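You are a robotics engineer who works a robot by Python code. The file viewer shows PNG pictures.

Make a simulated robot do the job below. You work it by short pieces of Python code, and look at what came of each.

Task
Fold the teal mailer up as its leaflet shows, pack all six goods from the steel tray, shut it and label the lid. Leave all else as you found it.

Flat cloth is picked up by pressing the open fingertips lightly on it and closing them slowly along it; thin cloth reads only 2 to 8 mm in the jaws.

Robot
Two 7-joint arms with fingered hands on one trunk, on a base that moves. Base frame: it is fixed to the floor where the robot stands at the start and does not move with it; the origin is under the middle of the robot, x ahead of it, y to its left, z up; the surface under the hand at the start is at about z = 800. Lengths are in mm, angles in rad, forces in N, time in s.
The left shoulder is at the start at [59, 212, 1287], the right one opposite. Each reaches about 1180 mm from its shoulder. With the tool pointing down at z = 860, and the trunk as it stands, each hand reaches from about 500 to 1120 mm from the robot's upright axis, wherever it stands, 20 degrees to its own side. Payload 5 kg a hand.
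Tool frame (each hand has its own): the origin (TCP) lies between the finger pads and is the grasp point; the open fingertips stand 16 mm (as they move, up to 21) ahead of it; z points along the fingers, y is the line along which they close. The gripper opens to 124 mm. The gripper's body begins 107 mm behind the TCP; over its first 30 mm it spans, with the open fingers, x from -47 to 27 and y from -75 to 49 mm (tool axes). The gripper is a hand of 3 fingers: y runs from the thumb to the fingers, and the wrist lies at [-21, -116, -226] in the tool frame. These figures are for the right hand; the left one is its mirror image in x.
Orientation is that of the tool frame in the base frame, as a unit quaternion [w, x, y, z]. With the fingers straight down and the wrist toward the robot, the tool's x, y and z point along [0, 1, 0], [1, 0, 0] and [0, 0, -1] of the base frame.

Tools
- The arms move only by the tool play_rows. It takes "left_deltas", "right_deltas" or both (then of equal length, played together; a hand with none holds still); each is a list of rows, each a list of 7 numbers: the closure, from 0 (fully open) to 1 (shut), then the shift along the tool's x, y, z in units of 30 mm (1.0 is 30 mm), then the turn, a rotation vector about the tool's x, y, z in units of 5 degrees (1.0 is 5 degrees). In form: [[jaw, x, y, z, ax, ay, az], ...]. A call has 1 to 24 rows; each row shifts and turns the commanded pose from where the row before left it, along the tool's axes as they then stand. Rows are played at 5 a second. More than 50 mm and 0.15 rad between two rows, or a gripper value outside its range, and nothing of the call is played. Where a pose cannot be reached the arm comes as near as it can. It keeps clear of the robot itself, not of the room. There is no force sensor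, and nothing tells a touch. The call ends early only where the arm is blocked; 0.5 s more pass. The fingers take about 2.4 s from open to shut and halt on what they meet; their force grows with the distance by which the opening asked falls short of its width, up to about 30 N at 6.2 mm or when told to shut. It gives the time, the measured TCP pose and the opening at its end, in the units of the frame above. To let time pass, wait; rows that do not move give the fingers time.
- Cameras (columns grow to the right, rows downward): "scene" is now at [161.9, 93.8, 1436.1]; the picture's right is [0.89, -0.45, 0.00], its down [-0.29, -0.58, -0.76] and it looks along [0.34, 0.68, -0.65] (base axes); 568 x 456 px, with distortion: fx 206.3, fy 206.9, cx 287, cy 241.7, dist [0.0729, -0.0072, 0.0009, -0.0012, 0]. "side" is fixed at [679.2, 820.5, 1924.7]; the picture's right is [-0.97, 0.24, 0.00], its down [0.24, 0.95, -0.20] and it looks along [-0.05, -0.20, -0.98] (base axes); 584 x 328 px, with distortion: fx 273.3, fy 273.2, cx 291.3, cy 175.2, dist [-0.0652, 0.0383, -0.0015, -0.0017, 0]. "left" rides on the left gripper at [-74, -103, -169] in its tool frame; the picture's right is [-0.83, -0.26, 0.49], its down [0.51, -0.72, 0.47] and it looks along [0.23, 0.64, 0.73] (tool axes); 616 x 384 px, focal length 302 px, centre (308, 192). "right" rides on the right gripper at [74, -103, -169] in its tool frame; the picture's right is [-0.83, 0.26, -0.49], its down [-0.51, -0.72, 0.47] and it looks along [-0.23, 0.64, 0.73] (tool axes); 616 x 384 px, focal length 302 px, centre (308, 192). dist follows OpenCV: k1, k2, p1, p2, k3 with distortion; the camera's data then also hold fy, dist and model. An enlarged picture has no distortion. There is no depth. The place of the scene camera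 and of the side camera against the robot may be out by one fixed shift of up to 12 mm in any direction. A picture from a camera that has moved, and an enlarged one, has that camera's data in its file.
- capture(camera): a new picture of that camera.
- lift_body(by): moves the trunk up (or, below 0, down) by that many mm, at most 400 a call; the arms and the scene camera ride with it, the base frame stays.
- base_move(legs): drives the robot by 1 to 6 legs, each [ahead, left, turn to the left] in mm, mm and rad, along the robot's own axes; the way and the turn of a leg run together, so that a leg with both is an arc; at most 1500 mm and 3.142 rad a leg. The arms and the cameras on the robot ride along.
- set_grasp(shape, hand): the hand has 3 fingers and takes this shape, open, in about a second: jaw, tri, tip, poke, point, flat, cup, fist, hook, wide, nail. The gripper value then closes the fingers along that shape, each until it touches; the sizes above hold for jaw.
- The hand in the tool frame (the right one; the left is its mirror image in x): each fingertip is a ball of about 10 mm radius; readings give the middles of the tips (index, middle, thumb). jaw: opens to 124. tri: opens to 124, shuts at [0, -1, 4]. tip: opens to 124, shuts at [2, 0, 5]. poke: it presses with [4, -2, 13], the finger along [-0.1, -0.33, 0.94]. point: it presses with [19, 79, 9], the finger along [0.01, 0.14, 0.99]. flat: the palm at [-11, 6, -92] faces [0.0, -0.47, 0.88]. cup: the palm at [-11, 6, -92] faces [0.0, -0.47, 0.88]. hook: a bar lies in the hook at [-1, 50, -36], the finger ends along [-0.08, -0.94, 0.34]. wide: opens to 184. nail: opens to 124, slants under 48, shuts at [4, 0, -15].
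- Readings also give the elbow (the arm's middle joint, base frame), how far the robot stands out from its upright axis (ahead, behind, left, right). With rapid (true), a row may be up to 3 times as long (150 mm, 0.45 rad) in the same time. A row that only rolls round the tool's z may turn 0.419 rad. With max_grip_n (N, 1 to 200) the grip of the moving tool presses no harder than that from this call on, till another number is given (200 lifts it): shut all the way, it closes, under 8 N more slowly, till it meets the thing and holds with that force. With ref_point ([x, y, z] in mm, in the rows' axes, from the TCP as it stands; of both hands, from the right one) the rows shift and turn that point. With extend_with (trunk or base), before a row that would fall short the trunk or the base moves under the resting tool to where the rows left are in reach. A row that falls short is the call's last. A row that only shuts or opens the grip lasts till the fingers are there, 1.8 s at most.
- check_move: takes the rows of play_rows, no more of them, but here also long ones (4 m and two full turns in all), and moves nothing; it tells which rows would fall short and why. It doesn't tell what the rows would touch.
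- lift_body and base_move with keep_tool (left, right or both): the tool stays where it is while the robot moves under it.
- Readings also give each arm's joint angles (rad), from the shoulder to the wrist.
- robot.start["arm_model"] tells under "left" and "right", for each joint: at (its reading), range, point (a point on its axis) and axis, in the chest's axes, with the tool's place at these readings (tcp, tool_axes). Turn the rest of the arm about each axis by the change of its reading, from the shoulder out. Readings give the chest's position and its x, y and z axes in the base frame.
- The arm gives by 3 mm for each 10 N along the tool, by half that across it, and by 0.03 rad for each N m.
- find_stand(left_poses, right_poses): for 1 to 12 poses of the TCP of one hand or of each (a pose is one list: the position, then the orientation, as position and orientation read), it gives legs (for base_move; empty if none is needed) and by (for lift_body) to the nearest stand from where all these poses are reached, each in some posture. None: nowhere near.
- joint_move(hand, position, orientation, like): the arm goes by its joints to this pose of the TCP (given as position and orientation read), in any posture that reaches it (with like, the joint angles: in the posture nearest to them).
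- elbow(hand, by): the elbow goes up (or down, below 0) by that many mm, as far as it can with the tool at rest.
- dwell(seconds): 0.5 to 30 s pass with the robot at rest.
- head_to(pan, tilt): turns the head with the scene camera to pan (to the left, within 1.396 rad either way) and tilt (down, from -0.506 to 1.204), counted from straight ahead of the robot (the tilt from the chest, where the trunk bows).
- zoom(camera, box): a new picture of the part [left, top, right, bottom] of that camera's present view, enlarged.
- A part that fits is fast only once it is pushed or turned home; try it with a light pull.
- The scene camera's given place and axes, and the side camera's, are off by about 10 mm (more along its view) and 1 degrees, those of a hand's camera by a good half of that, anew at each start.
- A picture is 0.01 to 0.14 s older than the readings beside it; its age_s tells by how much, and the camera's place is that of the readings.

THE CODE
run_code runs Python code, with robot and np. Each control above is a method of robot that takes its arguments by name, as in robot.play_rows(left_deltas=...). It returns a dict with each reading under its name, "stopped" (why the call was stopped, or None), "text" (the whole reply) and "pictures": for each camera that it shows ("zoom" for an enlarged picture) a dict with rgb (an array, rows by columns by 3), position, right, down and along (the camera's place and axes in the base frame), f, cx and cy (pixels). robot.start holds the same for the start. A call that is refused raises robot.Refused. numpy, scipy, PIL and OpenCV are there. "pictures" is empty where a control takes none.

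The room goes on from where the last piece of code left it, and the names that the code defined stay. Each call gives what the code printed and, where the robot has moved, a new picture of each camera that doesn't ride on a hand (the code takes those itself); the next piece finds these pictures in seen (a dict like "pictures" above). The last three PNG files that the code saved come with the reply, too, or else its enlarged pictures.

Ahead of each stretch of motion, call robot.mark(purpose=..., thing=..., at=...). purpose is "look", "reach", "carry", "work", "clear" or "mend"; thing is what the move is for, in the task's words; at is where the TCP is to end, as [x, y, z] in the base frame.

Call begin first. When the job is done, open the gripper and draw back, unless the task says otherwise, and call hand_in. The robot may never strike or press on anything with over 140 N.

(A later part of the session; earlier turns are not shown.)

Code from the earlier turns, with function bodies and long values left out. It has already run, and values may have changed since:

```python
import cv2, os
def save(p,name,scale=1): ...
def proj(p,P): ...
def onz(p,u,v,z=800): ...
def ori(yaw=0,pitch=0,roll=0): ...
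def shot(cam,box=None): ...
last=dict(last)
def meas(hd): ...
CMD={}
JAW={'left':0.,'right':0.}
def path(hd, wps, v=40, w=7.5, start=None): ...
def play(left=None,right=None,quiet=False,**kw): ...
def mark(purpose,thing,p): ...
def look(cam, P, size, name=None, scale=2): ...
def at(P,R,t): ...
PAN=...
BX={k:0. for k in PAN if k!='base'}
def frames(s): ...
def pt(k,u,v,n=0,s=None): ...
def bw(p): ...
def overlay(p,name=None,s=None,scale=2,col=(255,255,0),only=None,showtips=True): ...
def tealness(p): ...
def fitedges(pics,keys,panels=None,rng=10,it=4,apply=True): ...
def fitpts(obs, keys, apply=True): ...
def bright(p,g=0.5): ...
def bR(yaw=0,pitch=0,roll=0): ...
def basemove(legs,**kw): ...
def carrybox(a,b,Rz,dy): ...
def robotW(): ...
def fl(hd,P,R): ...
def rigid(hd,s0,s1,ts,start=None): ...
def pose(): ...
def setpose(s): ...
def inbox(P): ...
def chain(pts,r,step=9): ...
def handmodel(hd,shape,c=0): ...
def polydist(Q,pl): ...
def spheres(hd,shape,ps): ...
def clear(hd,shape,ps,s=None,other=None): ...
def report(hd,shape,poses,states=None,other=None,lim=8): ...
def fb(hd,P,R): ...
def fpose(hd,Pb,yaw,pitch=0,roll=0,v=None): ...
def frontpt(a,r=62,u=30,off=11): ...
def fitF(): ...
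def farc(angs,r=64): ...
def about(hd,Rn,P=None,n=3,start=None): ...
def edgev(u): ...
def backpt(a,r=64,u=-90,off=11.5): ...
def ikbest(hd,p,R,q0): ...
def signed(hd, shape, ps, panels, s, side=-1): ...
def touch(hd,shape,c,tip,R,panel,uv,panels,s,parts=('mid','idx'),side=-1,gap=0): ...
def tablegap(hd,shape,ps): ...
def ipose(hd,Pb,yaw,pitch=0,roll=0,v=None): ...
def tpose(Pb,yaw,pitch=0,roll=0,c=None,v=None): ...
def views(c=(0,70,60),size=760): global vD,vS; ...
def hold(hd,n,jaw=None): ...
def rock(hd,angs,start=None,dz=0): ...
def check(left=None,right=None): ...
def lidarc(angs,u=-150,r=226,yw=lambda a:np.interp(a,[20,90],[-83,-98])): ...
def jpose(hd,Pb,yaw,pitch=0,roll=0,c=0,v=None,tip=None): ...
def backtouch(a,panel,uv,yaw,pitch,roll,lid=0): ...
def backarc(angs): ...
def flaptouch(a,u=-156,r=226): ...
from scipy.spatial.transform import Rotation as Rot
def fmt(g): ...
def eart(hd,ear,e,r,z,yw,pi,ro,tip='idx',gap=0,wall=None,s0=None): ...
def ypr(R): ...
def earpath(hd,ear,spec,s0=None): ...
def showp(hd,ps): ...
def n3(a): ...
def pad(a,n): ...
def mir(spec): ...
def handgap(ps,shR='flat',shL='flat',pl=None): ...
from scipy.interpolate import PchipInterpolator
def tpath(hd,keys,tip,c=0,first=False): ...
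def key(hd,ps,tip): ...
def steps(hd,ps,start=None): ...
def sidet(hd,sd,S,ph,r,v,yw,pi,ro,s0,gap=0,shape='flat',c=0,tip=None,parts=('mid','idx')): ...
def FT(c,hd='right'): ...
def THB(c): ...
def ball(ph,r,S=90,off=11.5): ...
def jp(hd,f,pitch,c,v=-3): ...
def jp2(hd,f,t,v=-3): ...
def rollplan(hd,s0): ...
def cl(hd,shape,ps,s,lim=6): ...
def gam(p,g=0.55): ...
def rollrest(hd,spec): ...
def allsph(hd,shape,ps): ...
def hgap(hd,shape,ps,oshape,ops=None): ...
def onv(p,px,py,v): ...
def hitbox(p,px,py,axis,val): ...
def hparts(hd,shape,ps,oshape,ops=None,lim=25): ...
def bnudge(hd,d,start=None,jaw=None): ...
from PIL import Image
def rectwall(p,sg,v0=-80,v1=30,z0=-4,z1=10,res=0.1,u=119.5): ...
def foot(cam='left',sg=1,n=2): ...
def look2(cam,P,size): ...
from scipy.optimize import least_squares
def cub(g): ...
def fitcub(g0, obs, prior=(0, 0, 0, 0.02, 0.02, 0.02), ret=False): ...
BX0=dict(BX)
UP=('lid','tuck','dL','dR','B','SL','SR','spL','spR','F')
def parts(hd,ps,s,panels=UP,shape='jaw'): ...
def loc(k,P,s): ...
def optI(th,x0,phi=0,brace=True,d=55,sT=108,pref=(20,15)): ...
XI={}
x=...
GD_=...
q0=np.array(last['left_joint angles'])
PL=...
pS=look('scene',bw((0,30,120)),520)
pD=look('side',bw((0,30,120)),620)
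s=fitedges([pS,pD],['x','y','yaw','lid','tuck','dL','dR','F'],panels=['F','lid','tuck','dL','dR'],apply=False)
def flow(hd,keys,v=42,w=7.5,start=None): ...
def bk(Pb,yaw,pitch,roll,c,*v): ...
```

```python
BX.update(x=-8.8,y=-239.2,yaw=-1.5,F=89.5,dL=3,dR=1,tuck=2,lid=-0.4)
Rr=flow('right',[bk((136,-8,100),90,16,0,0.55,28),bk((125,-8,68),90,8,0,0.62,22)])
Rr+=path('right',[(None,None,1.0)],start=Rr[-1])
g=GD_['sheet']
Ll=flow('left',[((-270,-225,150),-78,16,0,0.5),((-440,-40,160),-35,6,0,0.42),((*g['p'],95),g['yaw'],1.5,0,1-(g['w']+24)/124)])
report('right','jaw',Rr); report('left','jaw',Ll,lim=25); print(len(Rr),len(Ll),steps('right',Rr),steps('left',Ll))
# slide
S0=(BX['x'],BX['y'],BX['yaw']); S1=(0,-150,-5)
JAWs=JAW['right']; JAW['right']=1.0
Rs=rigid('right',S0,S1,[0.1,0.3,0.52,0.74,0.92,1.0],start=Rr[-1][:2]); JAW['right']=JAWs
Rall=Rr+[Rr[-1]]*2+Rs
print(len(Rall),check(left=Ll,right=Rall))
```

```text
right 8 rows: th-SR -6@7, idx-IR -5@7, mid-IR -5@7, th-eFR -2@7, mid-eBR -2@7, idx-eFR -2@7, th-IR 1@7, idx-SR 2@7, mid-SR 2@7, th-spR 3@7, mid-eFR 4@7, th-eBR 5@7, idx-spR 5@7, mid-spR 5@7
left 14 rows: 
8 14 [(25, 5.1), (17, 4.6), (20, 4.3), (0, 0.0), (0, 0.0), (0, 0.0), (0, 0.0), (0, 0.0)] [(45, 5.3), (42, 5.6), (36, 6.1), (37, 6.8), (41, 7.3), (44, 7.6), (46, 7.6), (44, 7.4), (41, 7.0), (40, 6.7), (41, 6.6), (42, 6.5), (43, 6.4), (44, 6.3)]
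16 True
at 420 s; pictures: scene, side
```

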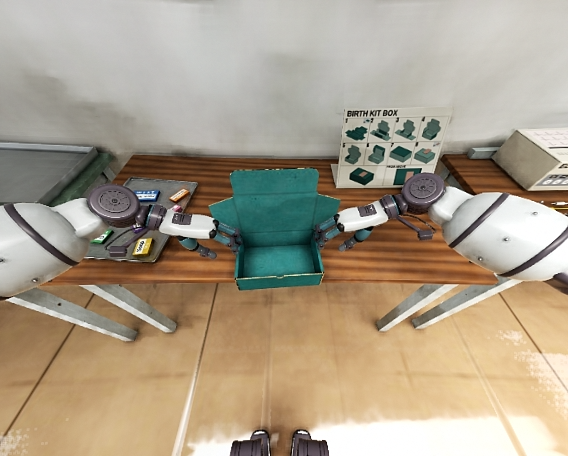

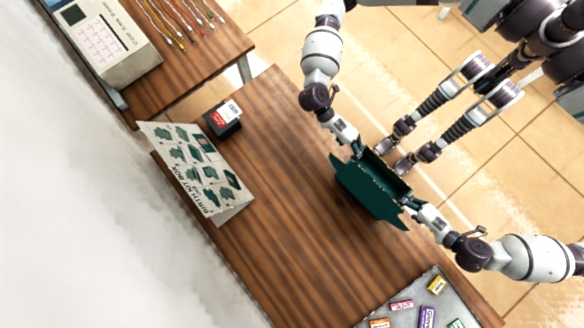

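```python
mark('reach','teal mailer',Rr[-1][0])
play(right=Rr+[Rr[-1]],max_grip_n=20)
```

```text
right p [ 117.5 -251.8   66.2] ypr [88.5  8.2  0. ] err [ 1.5 -1.3 -1.8] [-0.   0.2 -0. ] w 13.4 jaw elb [ 548. -570.  295.] q [ 1.26  0.93 -1.13  1.9   1.76 -1.03 -0.95]
   tips [[103.4, -259.5, 63.9], [103.8, -236.5, 64.7], [128.5, -253.3, 62.8]] tool [[8.1, 13.4, 4.3], [-14.9, 13.7, 3.5], [1.2, -11.4, 1.8]]
at 425 s; pictures: scene, side
```

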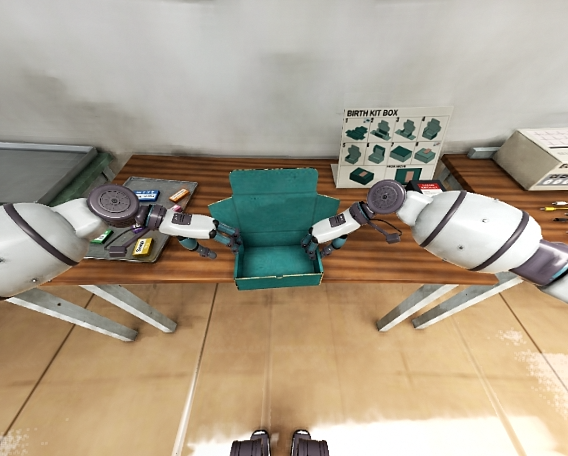

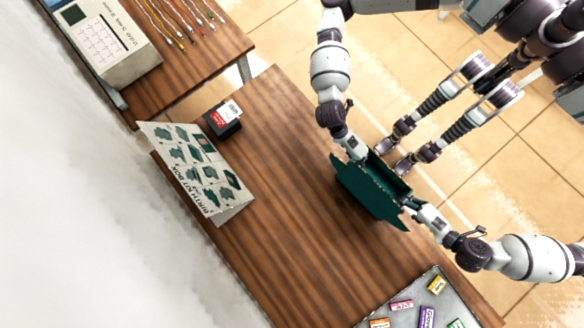

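```python
Rs=rigid('right',S0,S1,[0.1,0.3,0.52,0.74,0.92,1.0,1.0])
BX.update(x=S1[0],y=S1[1],yaw=S1[2])
Ro=path('right',[(None,None,0.66)],start=Rs[-1])
Ro+=flow('right',[bk((130,-8,112),90,12,0,0.6,25),bk((185,0,185),96,17,-4,0.57),bk((255,25,240),104,20,-10,0.55)],start=Ro[-1])
report('right','jaw',Ro[2:],lim=12)
mark('carry','teal mailer',Rs[-1][0])
play(left=Ll,right=Rs+Ro)
pS=look('scene',bw((0,30,120)),560); pD=look('side',bw((0,30,120)),620)
s=fitedges([pS,pD],['x','y','yaw','lid','tuck','dL','dR','F'],panels=['F','lid','tuck','dL','dR'],apply=False)
overlay(pS,'a.png',s,only=['F','lid','tuck','dL','dR','spL','spR'])
def drawcub(p,gs,name,scale=2):
    im=overlay(p,None,None,scale,only=['none'])
    for g_ in gs:
        C=(proj(p,cub(g_))+.5)*scale-.5
        for a,b in((0,1),(1,2),(2,3),(3,0),(4,5),(5,6),(6,7),(7,4),(0,4),(1,5),(2,6),(3,7)):
            cv2.line(im,tuple(int(x) for x in C[a].round()),tuple(int(x) for x in C[b].round()),(255,255,0) if a<4 and b<4 else (255,0,255),1)
    Image.fromarray(im).save(name)
def gc(k):
    g=GD_[k]; return (*g['p'],g['yaw'],g['L'],g['w'],g['H'])
pl=shot('left'); drawcub(pl,[gc(k) for k in GD_],'b.png')
```

```text
right 9 rows: th-SR 9@0, idx-IR 11@0, mid-IR 11@0
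left p [-537.6  140.2   95.4] ypr [-1.2  1.7 -0. ] err [ 2.4 -1.4  0.4] [ 0.2 -0.  -0.2] w 78.4 jaw elb [-597. -423.  341.] q [ 1.41  0.92 -0.95  1.07  1.1  -0.88  0.17]
   tips [[-527.7, 189.7, 92.3], [-552.4, 190.4, 93.6], [-538.4, 88.9, 91.3]] tool [[-8.9, 49.6, 4.6], [15.8, 49.8, 3.3], [-0.2, -51.4, 2.5]]
right p [ 256.8 -149.   240.7] ypr [ 99.   19.8 -10. ] err [ 0.6 -1.6  0.7] [ 0.1 -0.2 -0. ] w 54.7 jaw elb [ 563. -560.  340.] q [ 1.38  0.96 -0.87  1.56  2.17 -1.38 -1.4 ]
   tips [[221.1, -161.7, 247.9], [218.9, -137.3, 250.5], [292.0, -143.4, 224.2]] tool [[7.9, 37.5, 4.5], [-16.7, 36.8, 5.8], [0.6, -39.1, 3.4]]
fit {'x': -2.5, 'y': -160.5, 'yaw': -0.1, 'lid': -0.2, 'tuck': 3.0, 'dL': 2.8, 'dR': 1.0, 'F': 92.2} n [124, 106] med 0.16
at 430 s; pictures: scene, side, a.png, b.png
```

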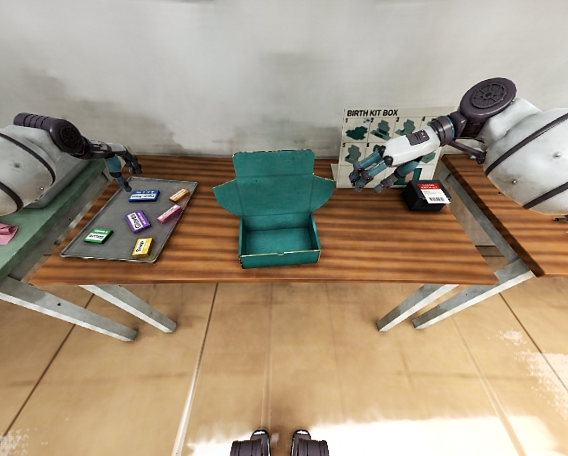

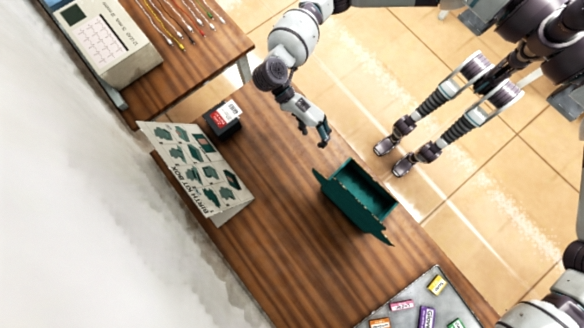

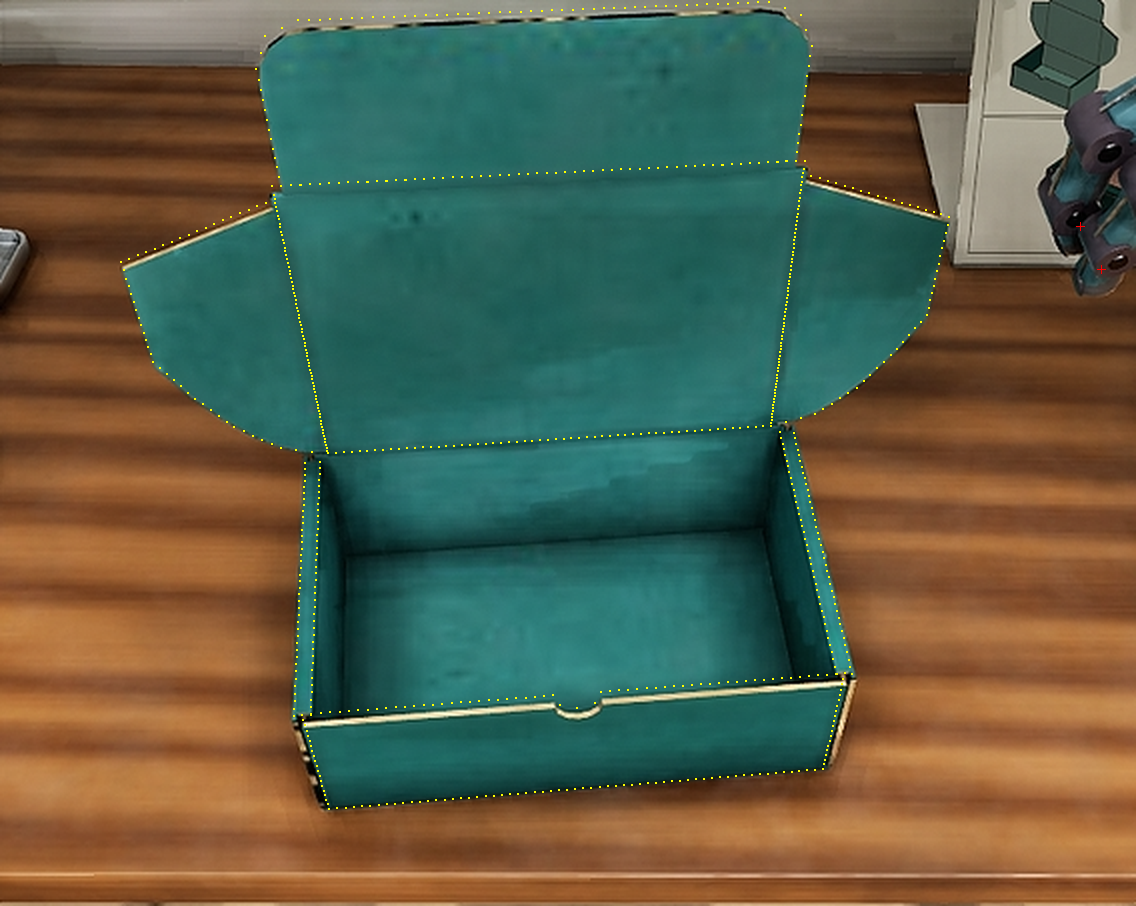

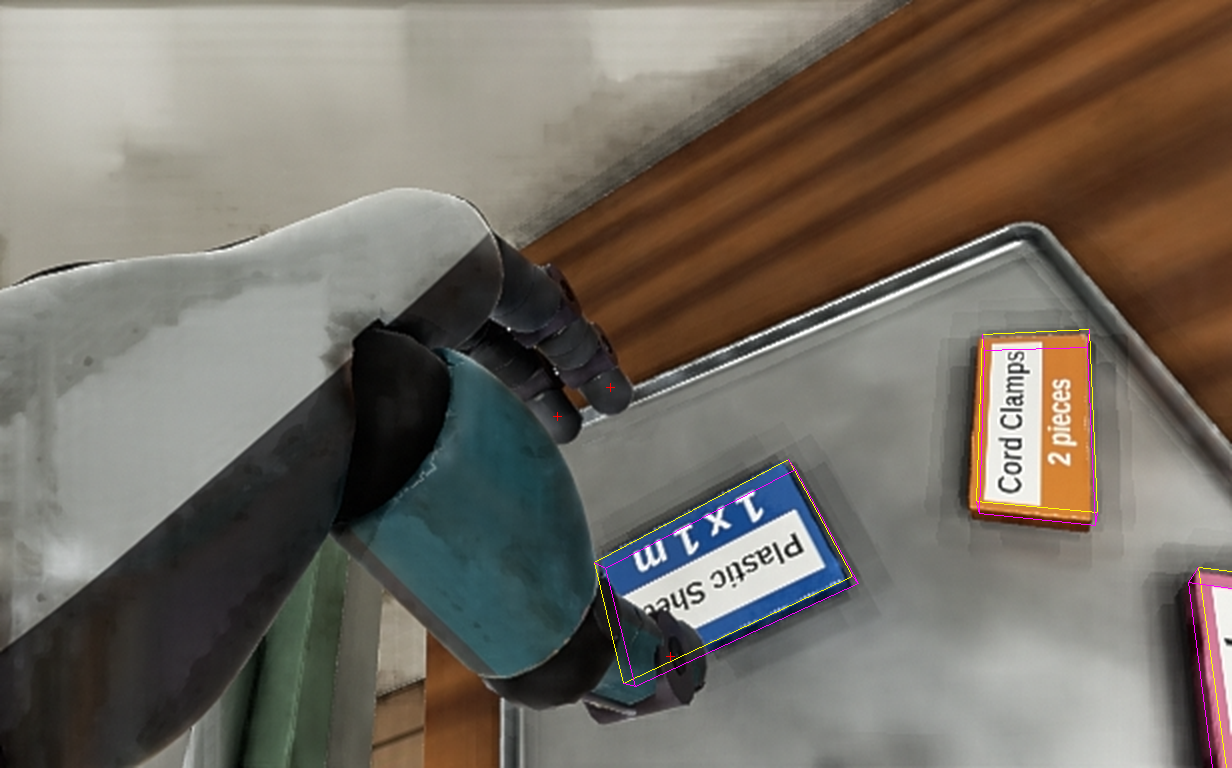

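```python
BX.update(x=-2.5,y=-160.5,yaw=-0.1,lid=-0.2,tuck=3,dL=2.8,dR=1)
gS2=look('scene',(-520,10,12),440); drawcub(gS2,[gc(k) for k in GD_],'a.png')
gL=look('left',(-480,140,12),300); drawcub(gL,[gc(k) for k in GD_],'b.png')
```

```text
at 430 s; pictures: a.png, b.png
```

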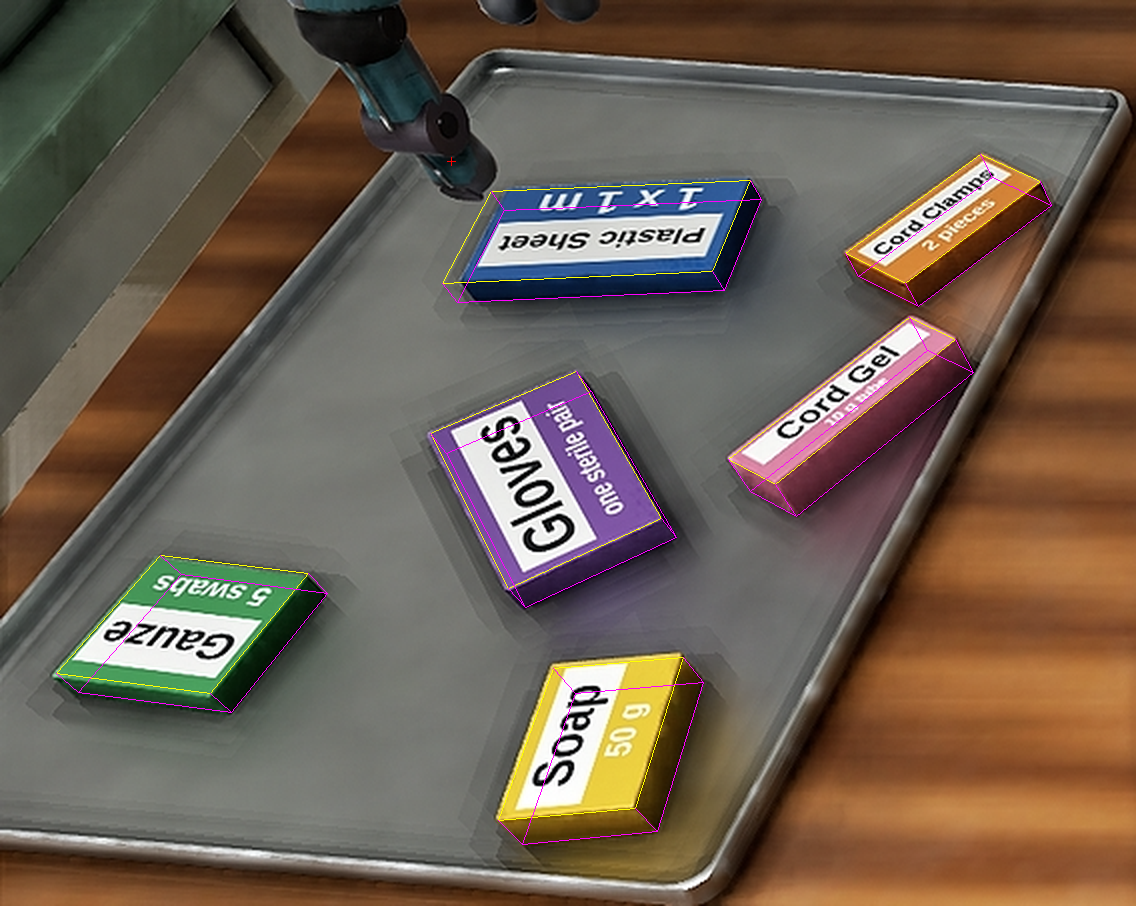

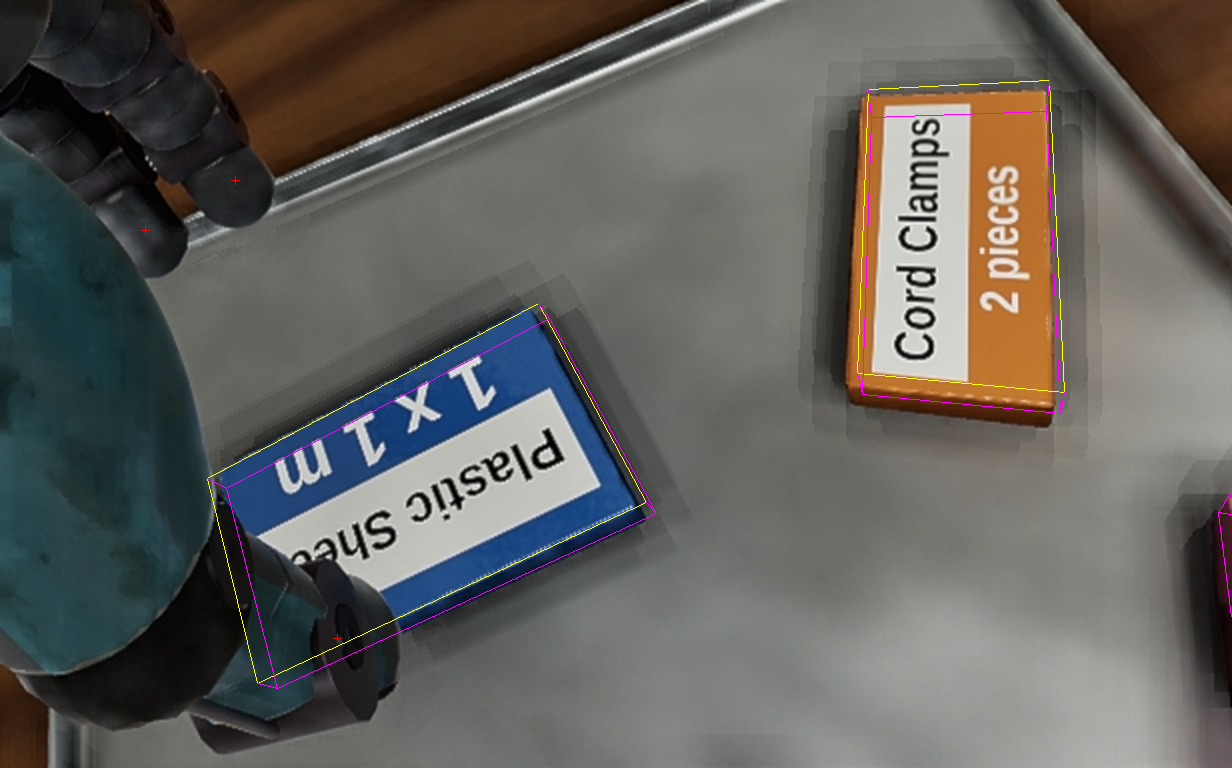

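```python
GD_['sheet'].update(p=(-539,141),L=101)
def gpose(k,z,extra=24,c=None,off=(-1.5,1.0)):
    g=GD_[k]; return ((g['p'][0]+off[0],g['p'][1]+off[1],z),g['yaw'],1.5,0,1-(g['w']+extra)/124 if c is None else c)
ps=flow('left',[gpose('sheet',45),gpose('sheet',24)+(16,),gpose('sheet',15.5)+(8,)],v=30)
mark('reach','Plastic Sheet',ps[-1][0])
play(left=ps+[(ps[-1][0],ps[-1][1],1.0)],max_grip_n=10)
gL=look('left',meas('left')[0],220); save(gL,'a.png')
gS2=look('scene',meas('left')[0],200); save(gS2,'b.png')
```

```text
left p [-537.4  140.5   21. ] ypr [-1.2  1.1 -0.3] err [ 3.1 -1.5  5.5] [-0.4 -0.3 -0.2] w 50.1 jaw elb [-577. -417.  311.] q [ 1.36  0.87 -0.97  0.96  1.12 -0.78  0.12]
   tips [[-527.4, 170.0, 16.8], [-552.8, 171.9, 17.0], [-539.1, 97.4, 17.2]] tool [[-9.4, 29.6, 4.8], [16.1, 31.0, 4.5], [0.8, -43.2, 3.0]]
at 433 s; pictures: scene, side, a.png, b.png
```

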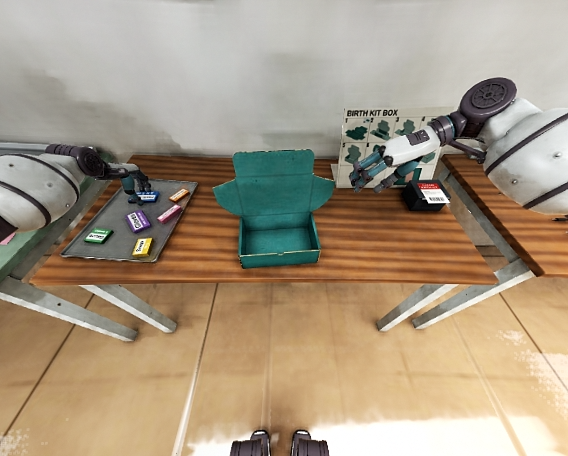

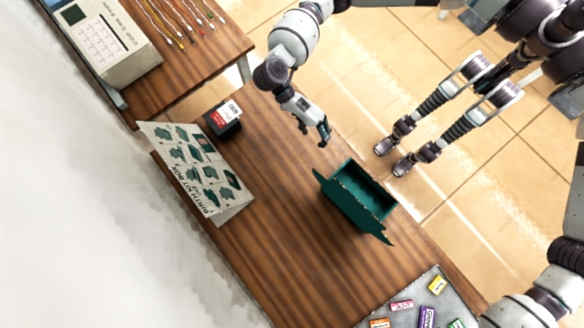

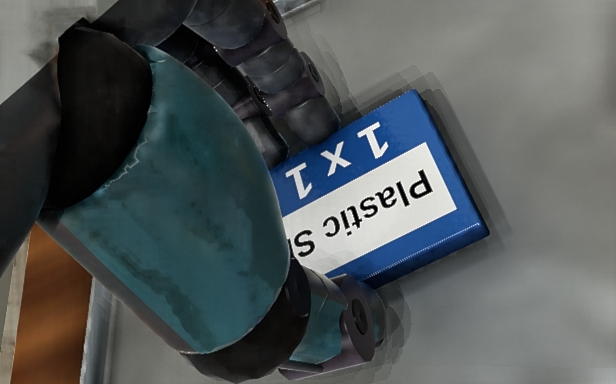

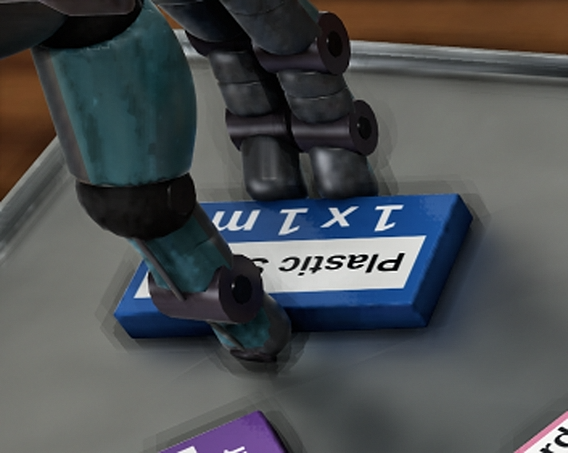

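```python
mark('carry','Plastic Sheet',bw((53,-3,18)))
p0=CMD['left'][0]; R0=CMD['left'][1]
play(left=[(p0+[0,0,z],R0,1.0) for z in (8,18,35,60)])
gL=look('left',meas('left')[0],220); save(gL,'a.png')
gS2=look('scene',meas('left')[0],200); save(gS2,'b.png')
```

```text
left p [-540.1  142.2   76.5] ypr [-1.2  1.7  0.1] err [0.4 0.2 1. ] [ 0.2  0.1 -0.2] w 49.8 jaw elb [-592. -422.  334.] q [ 1.4   0.92 -0.97  1.04  1.11 -0.85  0.16]
   tips [[-530.1, 171.7, 72.6], [-555.8, 174.1, 71.2], [-541.0, 99.6, 71.1]] tool [[-9.4, 29.6, 4.8], [16.3, 31.4, 6.2], [0.0, -42.8, 4.1]]
at 434 s; pictures: scene, side, a.png, b.png
```

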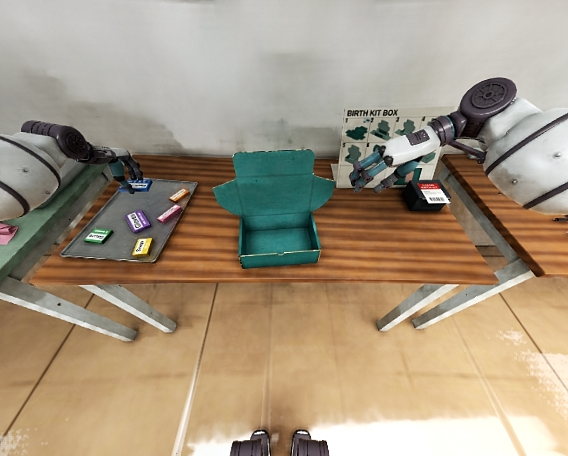

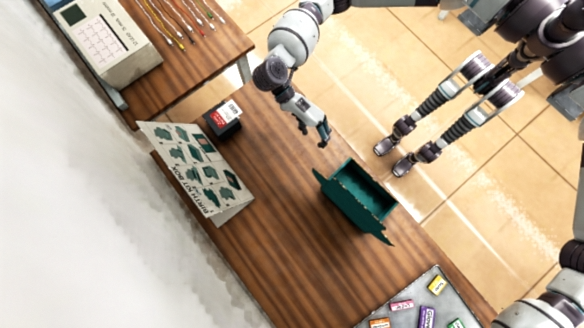

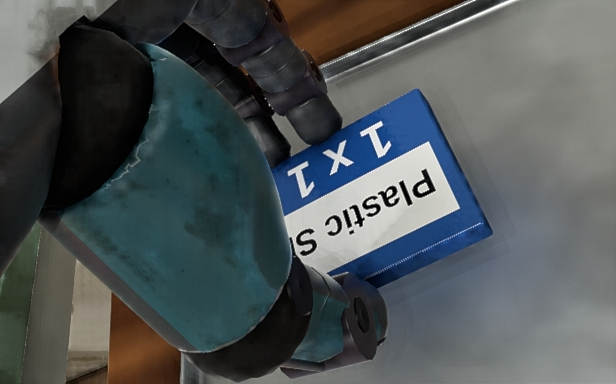

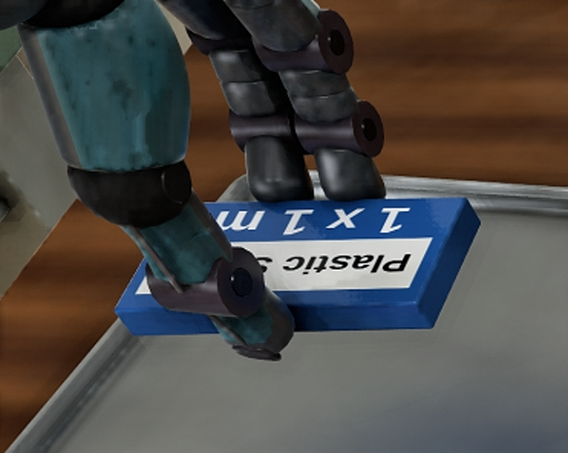

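```python
def carry(u,z,v=-3,first=None):
    p0=CMD['left'][0]; y0=ypr(CMD['left'][1])[0]
    ks=list(first or [])
    ks+=[bk((-270,-12,140),y0*0.35,1.5,0,1.0),bk((u-45,-18,132),0,1.5,0,1.0),bk((u,v-2,92),0,1.5,0,1.0,32),bk((u,v,z+14),0,1.5,0,1.0,26),bk((u,v,z),0,1.5,0,1.0,9)]
    return flow('left',ks)
ps=carry(53,18.5,first=[((-450,45,125),-1,1.5,0,1.0)])
report('left','jaw',[(p,R,0.5) for p,R,c in ps],lim=12); print(steps('left',ps),check(left=ps))
print([tuple(inbox(p[0]).round()) for p in ps])
```

```text
left 23 rows: th-base -2@22, th-table 0@22, idx-base 1@22, mid-base 1@22, idx-table 3@22, mid-table 3@22, mid-B 5@22, th-F 6@22, mid-lid 6@20, idx-B 10@22, idx-lid 11@20
[(42, 0.0), (42, 0.0), (41, 0.0), (41, 0.0), (45, 0.0), (46, 0.1), (46, 0.1), (44, 0.1), (39, 0.1), (33, 0.1), (34, 0.1), (41, 0.1), (45, 0.1), (46, 0.1), (45, 0.1), (41, 0.0), (34, 0.0), (33, 0.0), (32, 0.0), (27, 0.0), (27, 0.0), (14, 0.0), (7, 0.0)] True
[(np.float64(-512.0), np.float64(274.0), np.float64(94.0)), (np.float64(-486.0), np.float64(246.0), np.float64(111.0)), (np.float64(-459.0), np.float64(218.0), np.float64(122.0)), (np.float64(-433.0), np.float64(187.0), np.float64(127.0)), (np.float64(-409.0), np.float64(149.0), np.float64(131.0)), (np.float64(-386.0), np.float64(109.0), np.float64(134.0)), (np.float64(-362.0), np.float64(70.0), np.float64(136.0)), (np.float64(-337.0), np.float64(33.0), np.float64(138.0)), (np.float64(-310.0), np.float64(5.0), np.float64(139.0)), (np.float64(-281.0), np.float64(-10.0), np.float64(140.0)), (np.float64(-247.0), np.float64(-13.0), np.float64(140.0)), (np.float64(-206.0), np.float64(-15.0), np.float64(140.0)), (np.float64(-161.0), np.float64(-16.0), np.float64(139.0)), (np.float64(-115.0), np.float64(-17.0), np.float64(138.0)), (np.float64(-70.0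), np.float64(-17.0), np.float64(137.0)), (np.float64(-29.0), np.float64(-18.0), np.float64(135.0)), (np.float64(5.0), np.float64(-18.0), np.float64(132.0)), (np.float64(35.0), np.float64(-13.0), np.float64(119.0)), (np.float64(53.0), np.float64(-5.0), np.float64(94.0)), (np.float64(53.0), np.float64(-4.0), np.float64(67.0)), (np.float64(53.0), np.float64(-3.0), np.float64(40.0)), (np.float64(53.0), np.float64(-3.0), np.float64(25.0)), (np.float64(53.0), np.float64(-3.0), np.float64(18.0))]
at 434 s; pictures: scene, side
```

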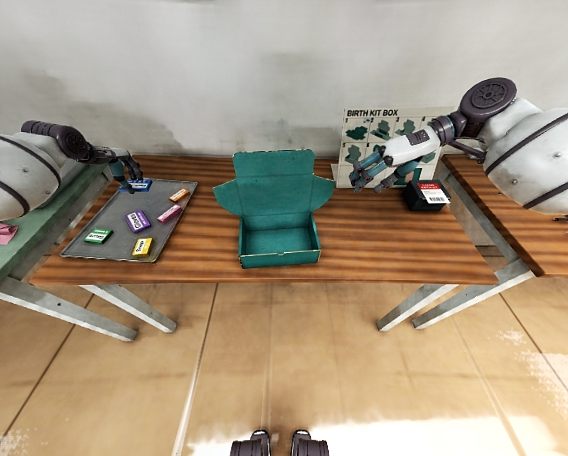

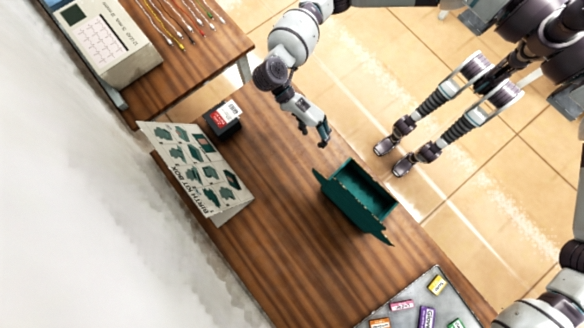

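```python
play(left=ps[:20])
a=look('scene',bw((40,0,70)),340); save(a,'a.png',2)
b=look('side',bw((40,0,70)),380); save(gam(b,0.6),'b.png',2)
c=shot('right'); save(gam(c,0.7),'c.png',2)
```

```text
left p [  50.8 -166.2   68. ] ypr [-0.5  1.4  0. ] err [ 0.3 -1.8  1.3] [-0.1  0.  -0.4] w 49.3 jaw elb [-404. -362.  220.] q [ 1.29  0.45 -1.25  1.97  0.34 -1.67  1.35]
   tips [[60.4, -136.6, 63.9], [34.7, -134.5, 62.6], [50.4, -208.9, 62.8]] tool [[-9.4, 29.6, 4.8], [16.3, 31.4, 6.2], [0.0, -42.8, 4.1]]
at 439 s; pictures: scene, side, a.png, b.png, c.png
```

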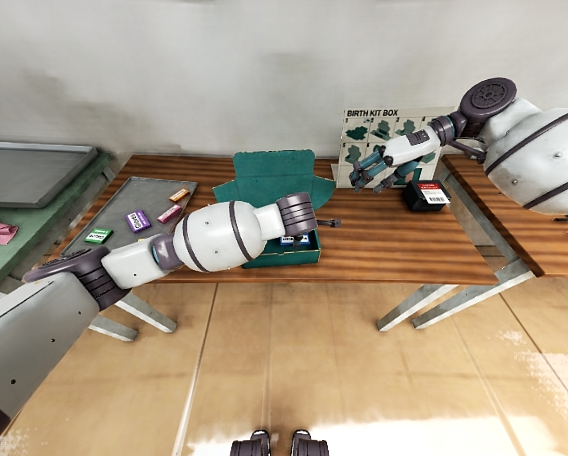

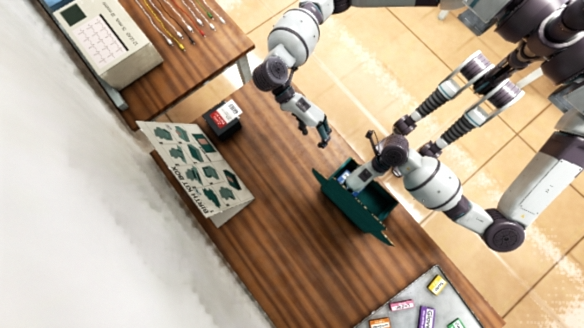

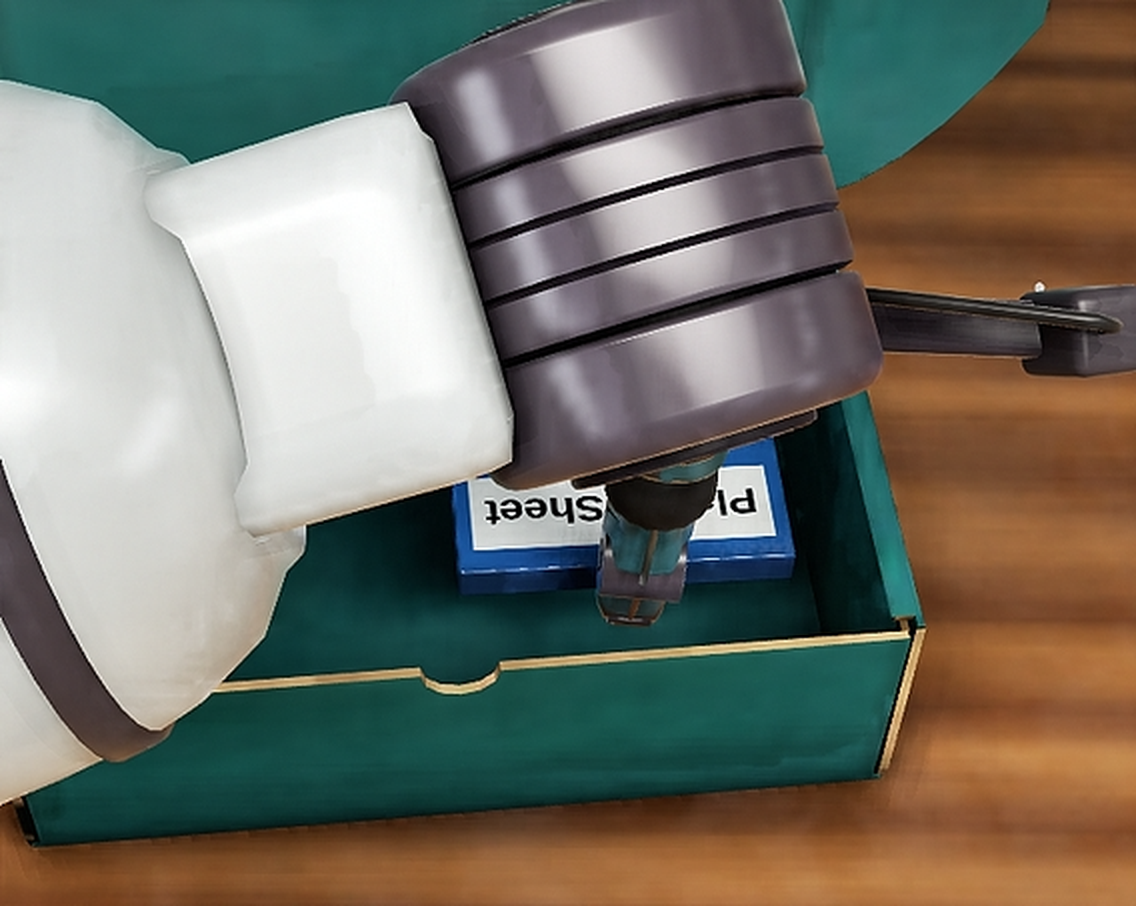

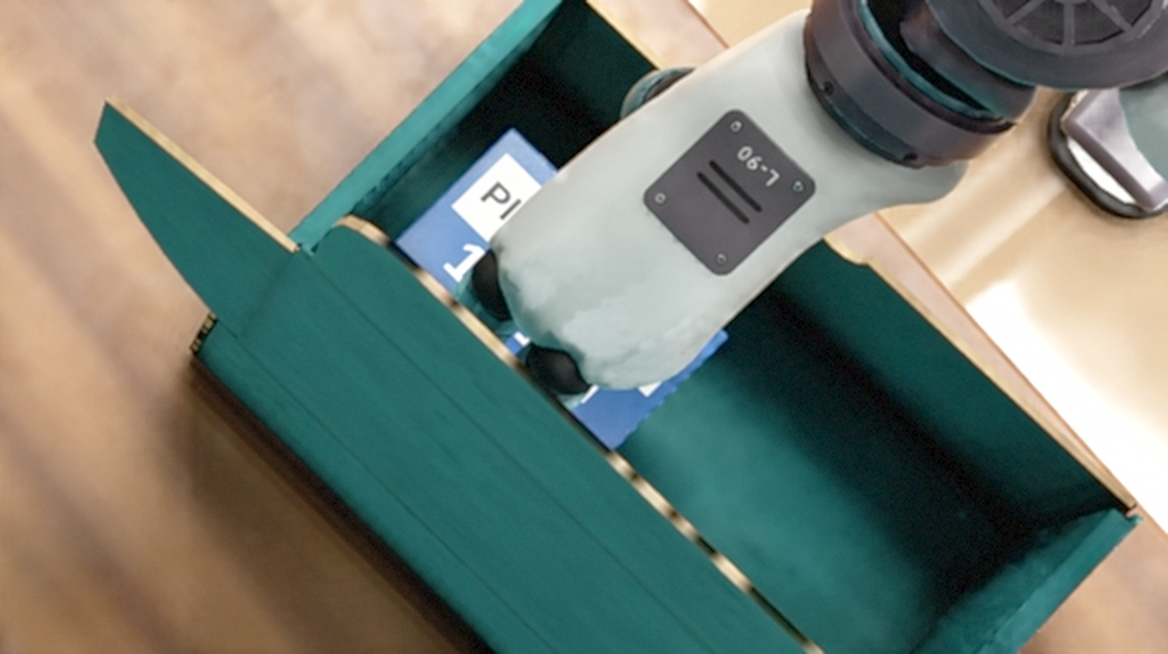

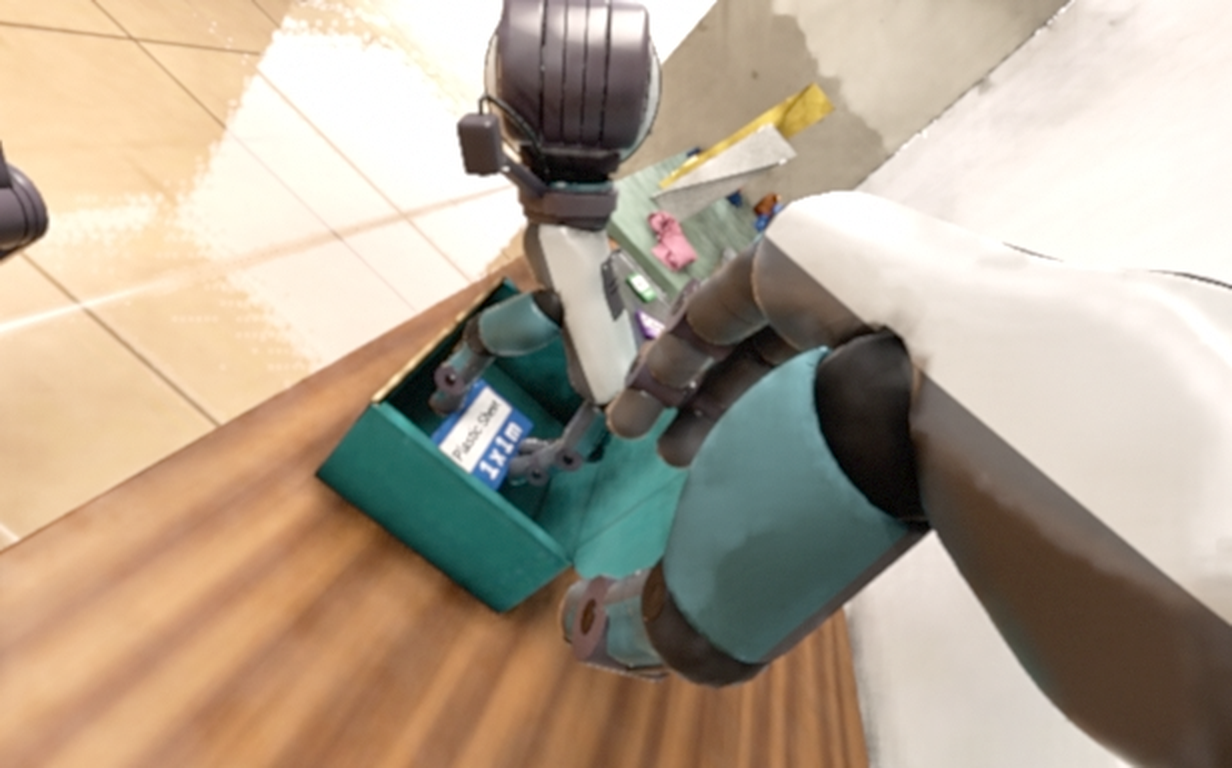

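```python
ps2=[(p+[0,2.5,-0.7],R,c) for p,R,c in ps[20:]]
play(left=ps2+[(ps2[-1][0],ps2[-1][1],0.45)])
c=look('right',bw((53,-5,40)),260); save(gam(c,0.7),'c.png',2)
```

```text
left p [  51.  -161.4   19.4] ypr [-0.5  1.5 -0.1] err [ 0.5 -0.3  1.6] [-0.  -0.1 -0.4] w 71.8 jaw elb [-400. -375.  201.] q [ 1.25  0.45 -1.28  1.92  0.28 -1.59  1.36]
   tips [[60.9, -117.5, 16.5], [36.9, -117.7, 15.6], [50.0, -211.2, 14.3]] tool [[-9.5, 43.9, 4.1], [14.5, 43.5, 4.9], [0.6, -49.9, 3.8]]
at 441 s; pictures: scene, side, c.png
```

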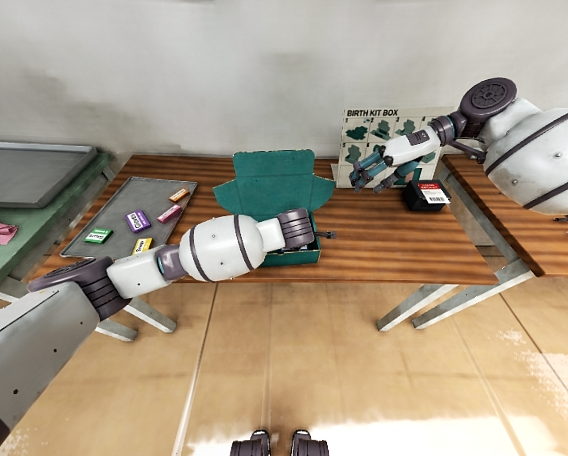

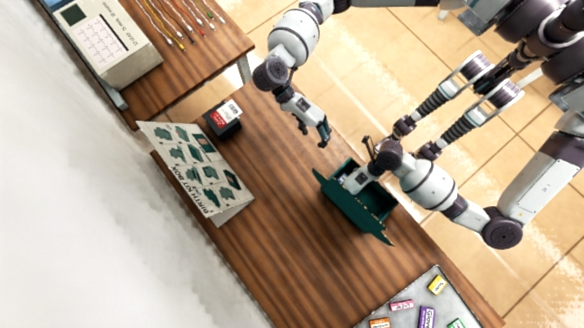

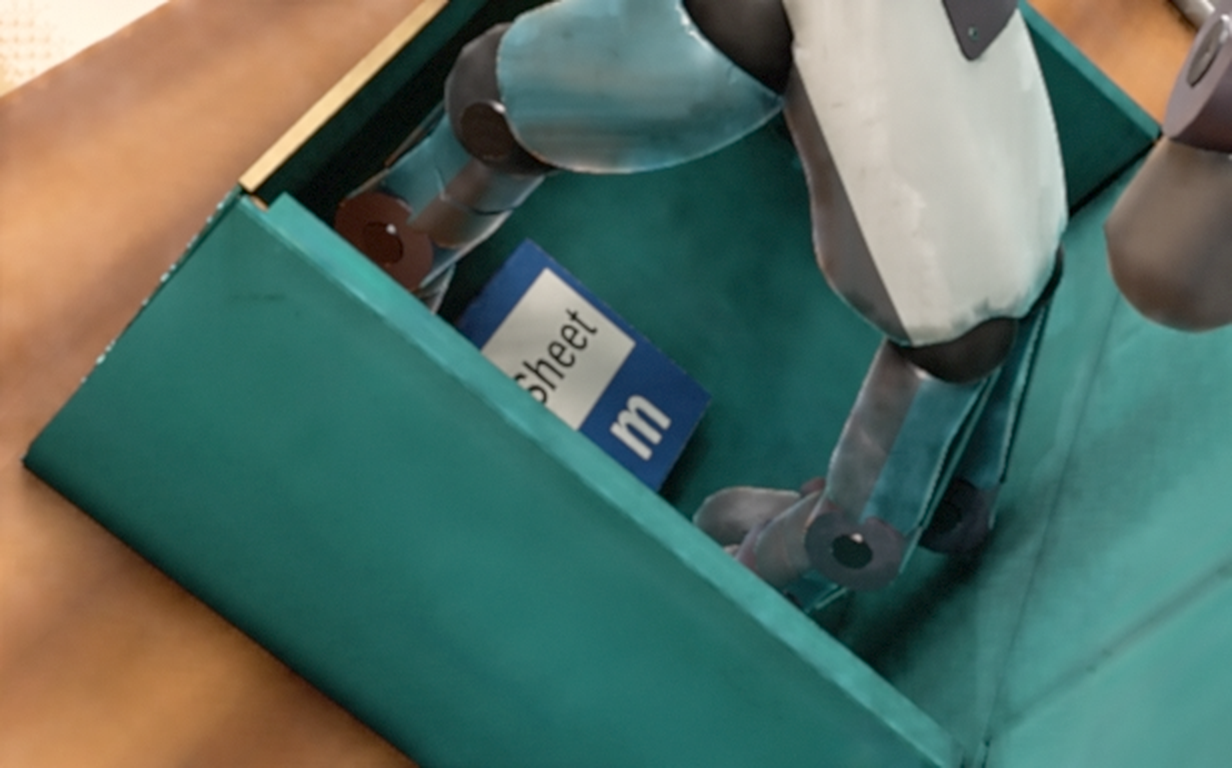

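```python
def goto(k,via,zg=20,extra=24,off=(-1.5,1.0)):
    b=inbox(CMD['left'][0]); c0=JAW['left']; g=GD_[k]; cg=1-(g['w']+extra)/124
    ks=[bk((b[0],b[1]-1,b[2]+22),0,1.5,0,c0,20),bk((b[0]-2,-7,98),0,1.5,0,c0,36),bk((b[0]-50,-20,135),0,1.5,0,c0)]
    ks+=[(P,y,1.5,0,cg if i else c0) for i,(P,y) in enumerate(via)]
    ks+=[gpose(k,70,extra,off=off),gpose(k,32,extra,off=off)+(26,),gpose(k,zg,extra,off=off)+(8,)]
    return flow('left',ks)
ps=goto('gloves',[((-260,-178,140),-20),((-450,-70,122),-48)])
report('left','jaw',ps[1:],lim=12); print(len(ps),max(steps('left',ps)),max(s[1] for s in steps('left',ps)),check(left=ps))
mark('reach','Gloves',ps[-1][0])
play(left=ps+[(ps[-1][0],ps[-1][1],1.0)],max_grip_n=10)
gL=look('left',meas('left')[0],220); save(gL,'a.png')
gS2=look('scene',bw((0,0,60)),400); overlay(gS2,'b.png',only=['F','lid','dL','dR','spL','spR'],scale=1)
```

```text
left 21 rows: th-table 2@20, idx-table 4@20, mid-table 4@20, mid-lid 6@0, idx-lid 11@0
22 (46, 3.4) 5.9 True
left p [-520.9    0.8   20.5] ypr [-56.6   1.6  -0. ] err [ 0.6 -1.2  0.5] [ 0.  -0.1  0. ] w 49.9 jaw elb [-640. -484.  326.] q [ 1.25  1.06 -0.96  1.13  1.89 -1.02 -1.12]
   tips [[-488.8, 11.1, 16.1], [-501.7, 33.2, 17.1], [-552.2, -20.4, 16.9]] tool [[-9.1, 32.4, 5.3], [16.5, 33.8, 4.3], [-0.4, -37.8, 2.6]]
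at 448 s; pictures: scene, side, a.png, b.png
```

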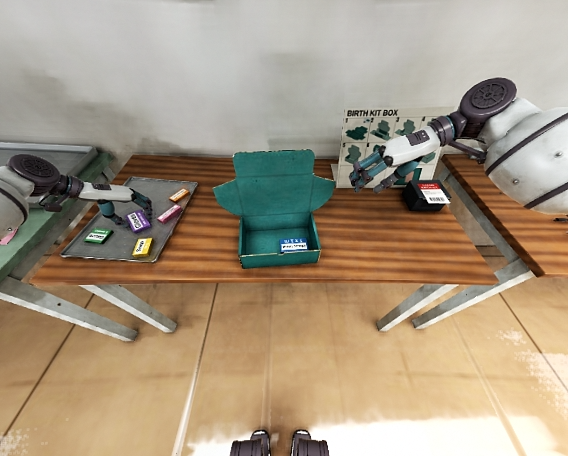

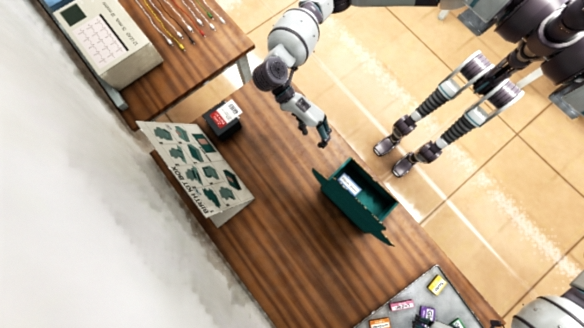

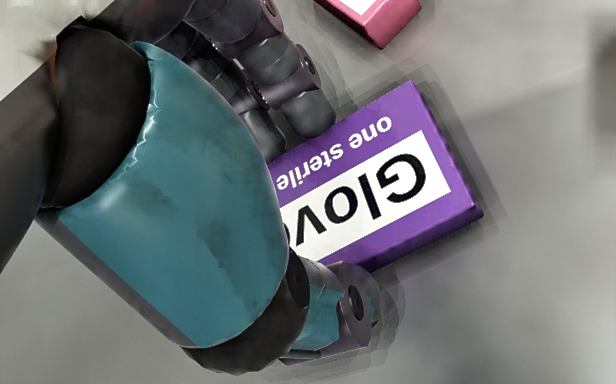

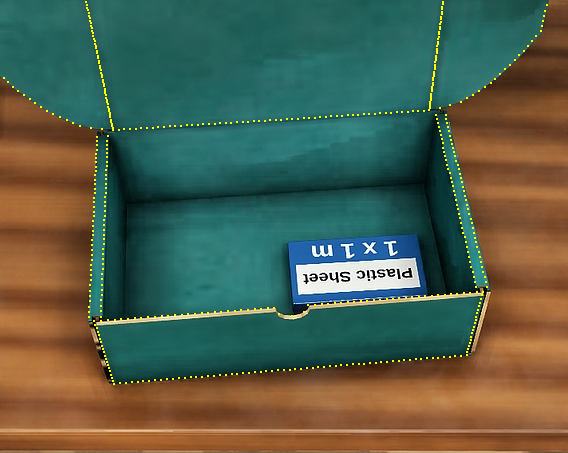

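```python
print([inbox(onz(gS2,u,v,z=13.5)).round(0) for u,v in((288,241),(416,235),(292,303))])
def carry(u,z,via,v=-1.5):
    p0=CMD['left'][0]; y0=ypr(CMD['left'][1])[0]
    ks=[(p0+[0,0,14],y0,1.5,0,1.0,10),(p0+[3,-2,55],y0,1.5,0,1.0,30)]+[(P,y,1.5,0,1.0) for P,y in via]
    ks+=[bk((u-45,-18,134),0,1.5,0,1.0),bk((u,v-3,96),0,1.5,0,1.0,32),bk((u,v,z+14),0,1.5,0,1.0,26),bk((u,v,z),0,1.5,0,1.0,9)]
    return flow('left',ks)
def audit(ps,c=None):
    report('left','jaw',[(p,R,c or j) for p,R,j in ps],lim=10); st=steps('left',ps); print(len(ps),max(s[0] for s in st),max(s[1] for s in st),check(left=ps))
ps=carry(-53,17.8,[((-440,-75,122),-42),((-270,-175,140),-14)])
audit(ps,0.55)
mark('carry','Gloves',ps[-1][0])
play(left=ps)
gL=look('left',meas('left')[0],260); save(gam(gL,0.7),'a.png')
```

```text
[array([ 6., 23., 14.]), array([104.,  20.,  14.]), array([  4., -34.,  14.])]
left 21 rows: th-base -2@20, idx-base -0@20, mid-base -0@20, th-table -0@20, idx-table 2@20, mid-table 2@20, mid-B 5@20, mid-lid 6@18, th-F 8@20
21 45 6.3 True
left p [ -54.2 -164.    20.9] ypr [-0.6  1.6 -0.2] err [ 1.3 -2.1  3.1] [ 0.  -0.2 -0.5] w 48.9 jaw elb [-503. -411.  223.] q [ 1.21  0.68 -1.24  2.05  0.33 -1.49  1.33]
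   tips [[-44.8, -131.5, 16.5], [-70.4, -129.9, 17.5], [-54.3, -201.9, 16.4]] tool [[-9.1, 32.4, 5.3], [16.5, 33.8, 4.3], [-0.3, -38.0, 3.5]]
at 453 s; pictures: scene, side, a.png
```

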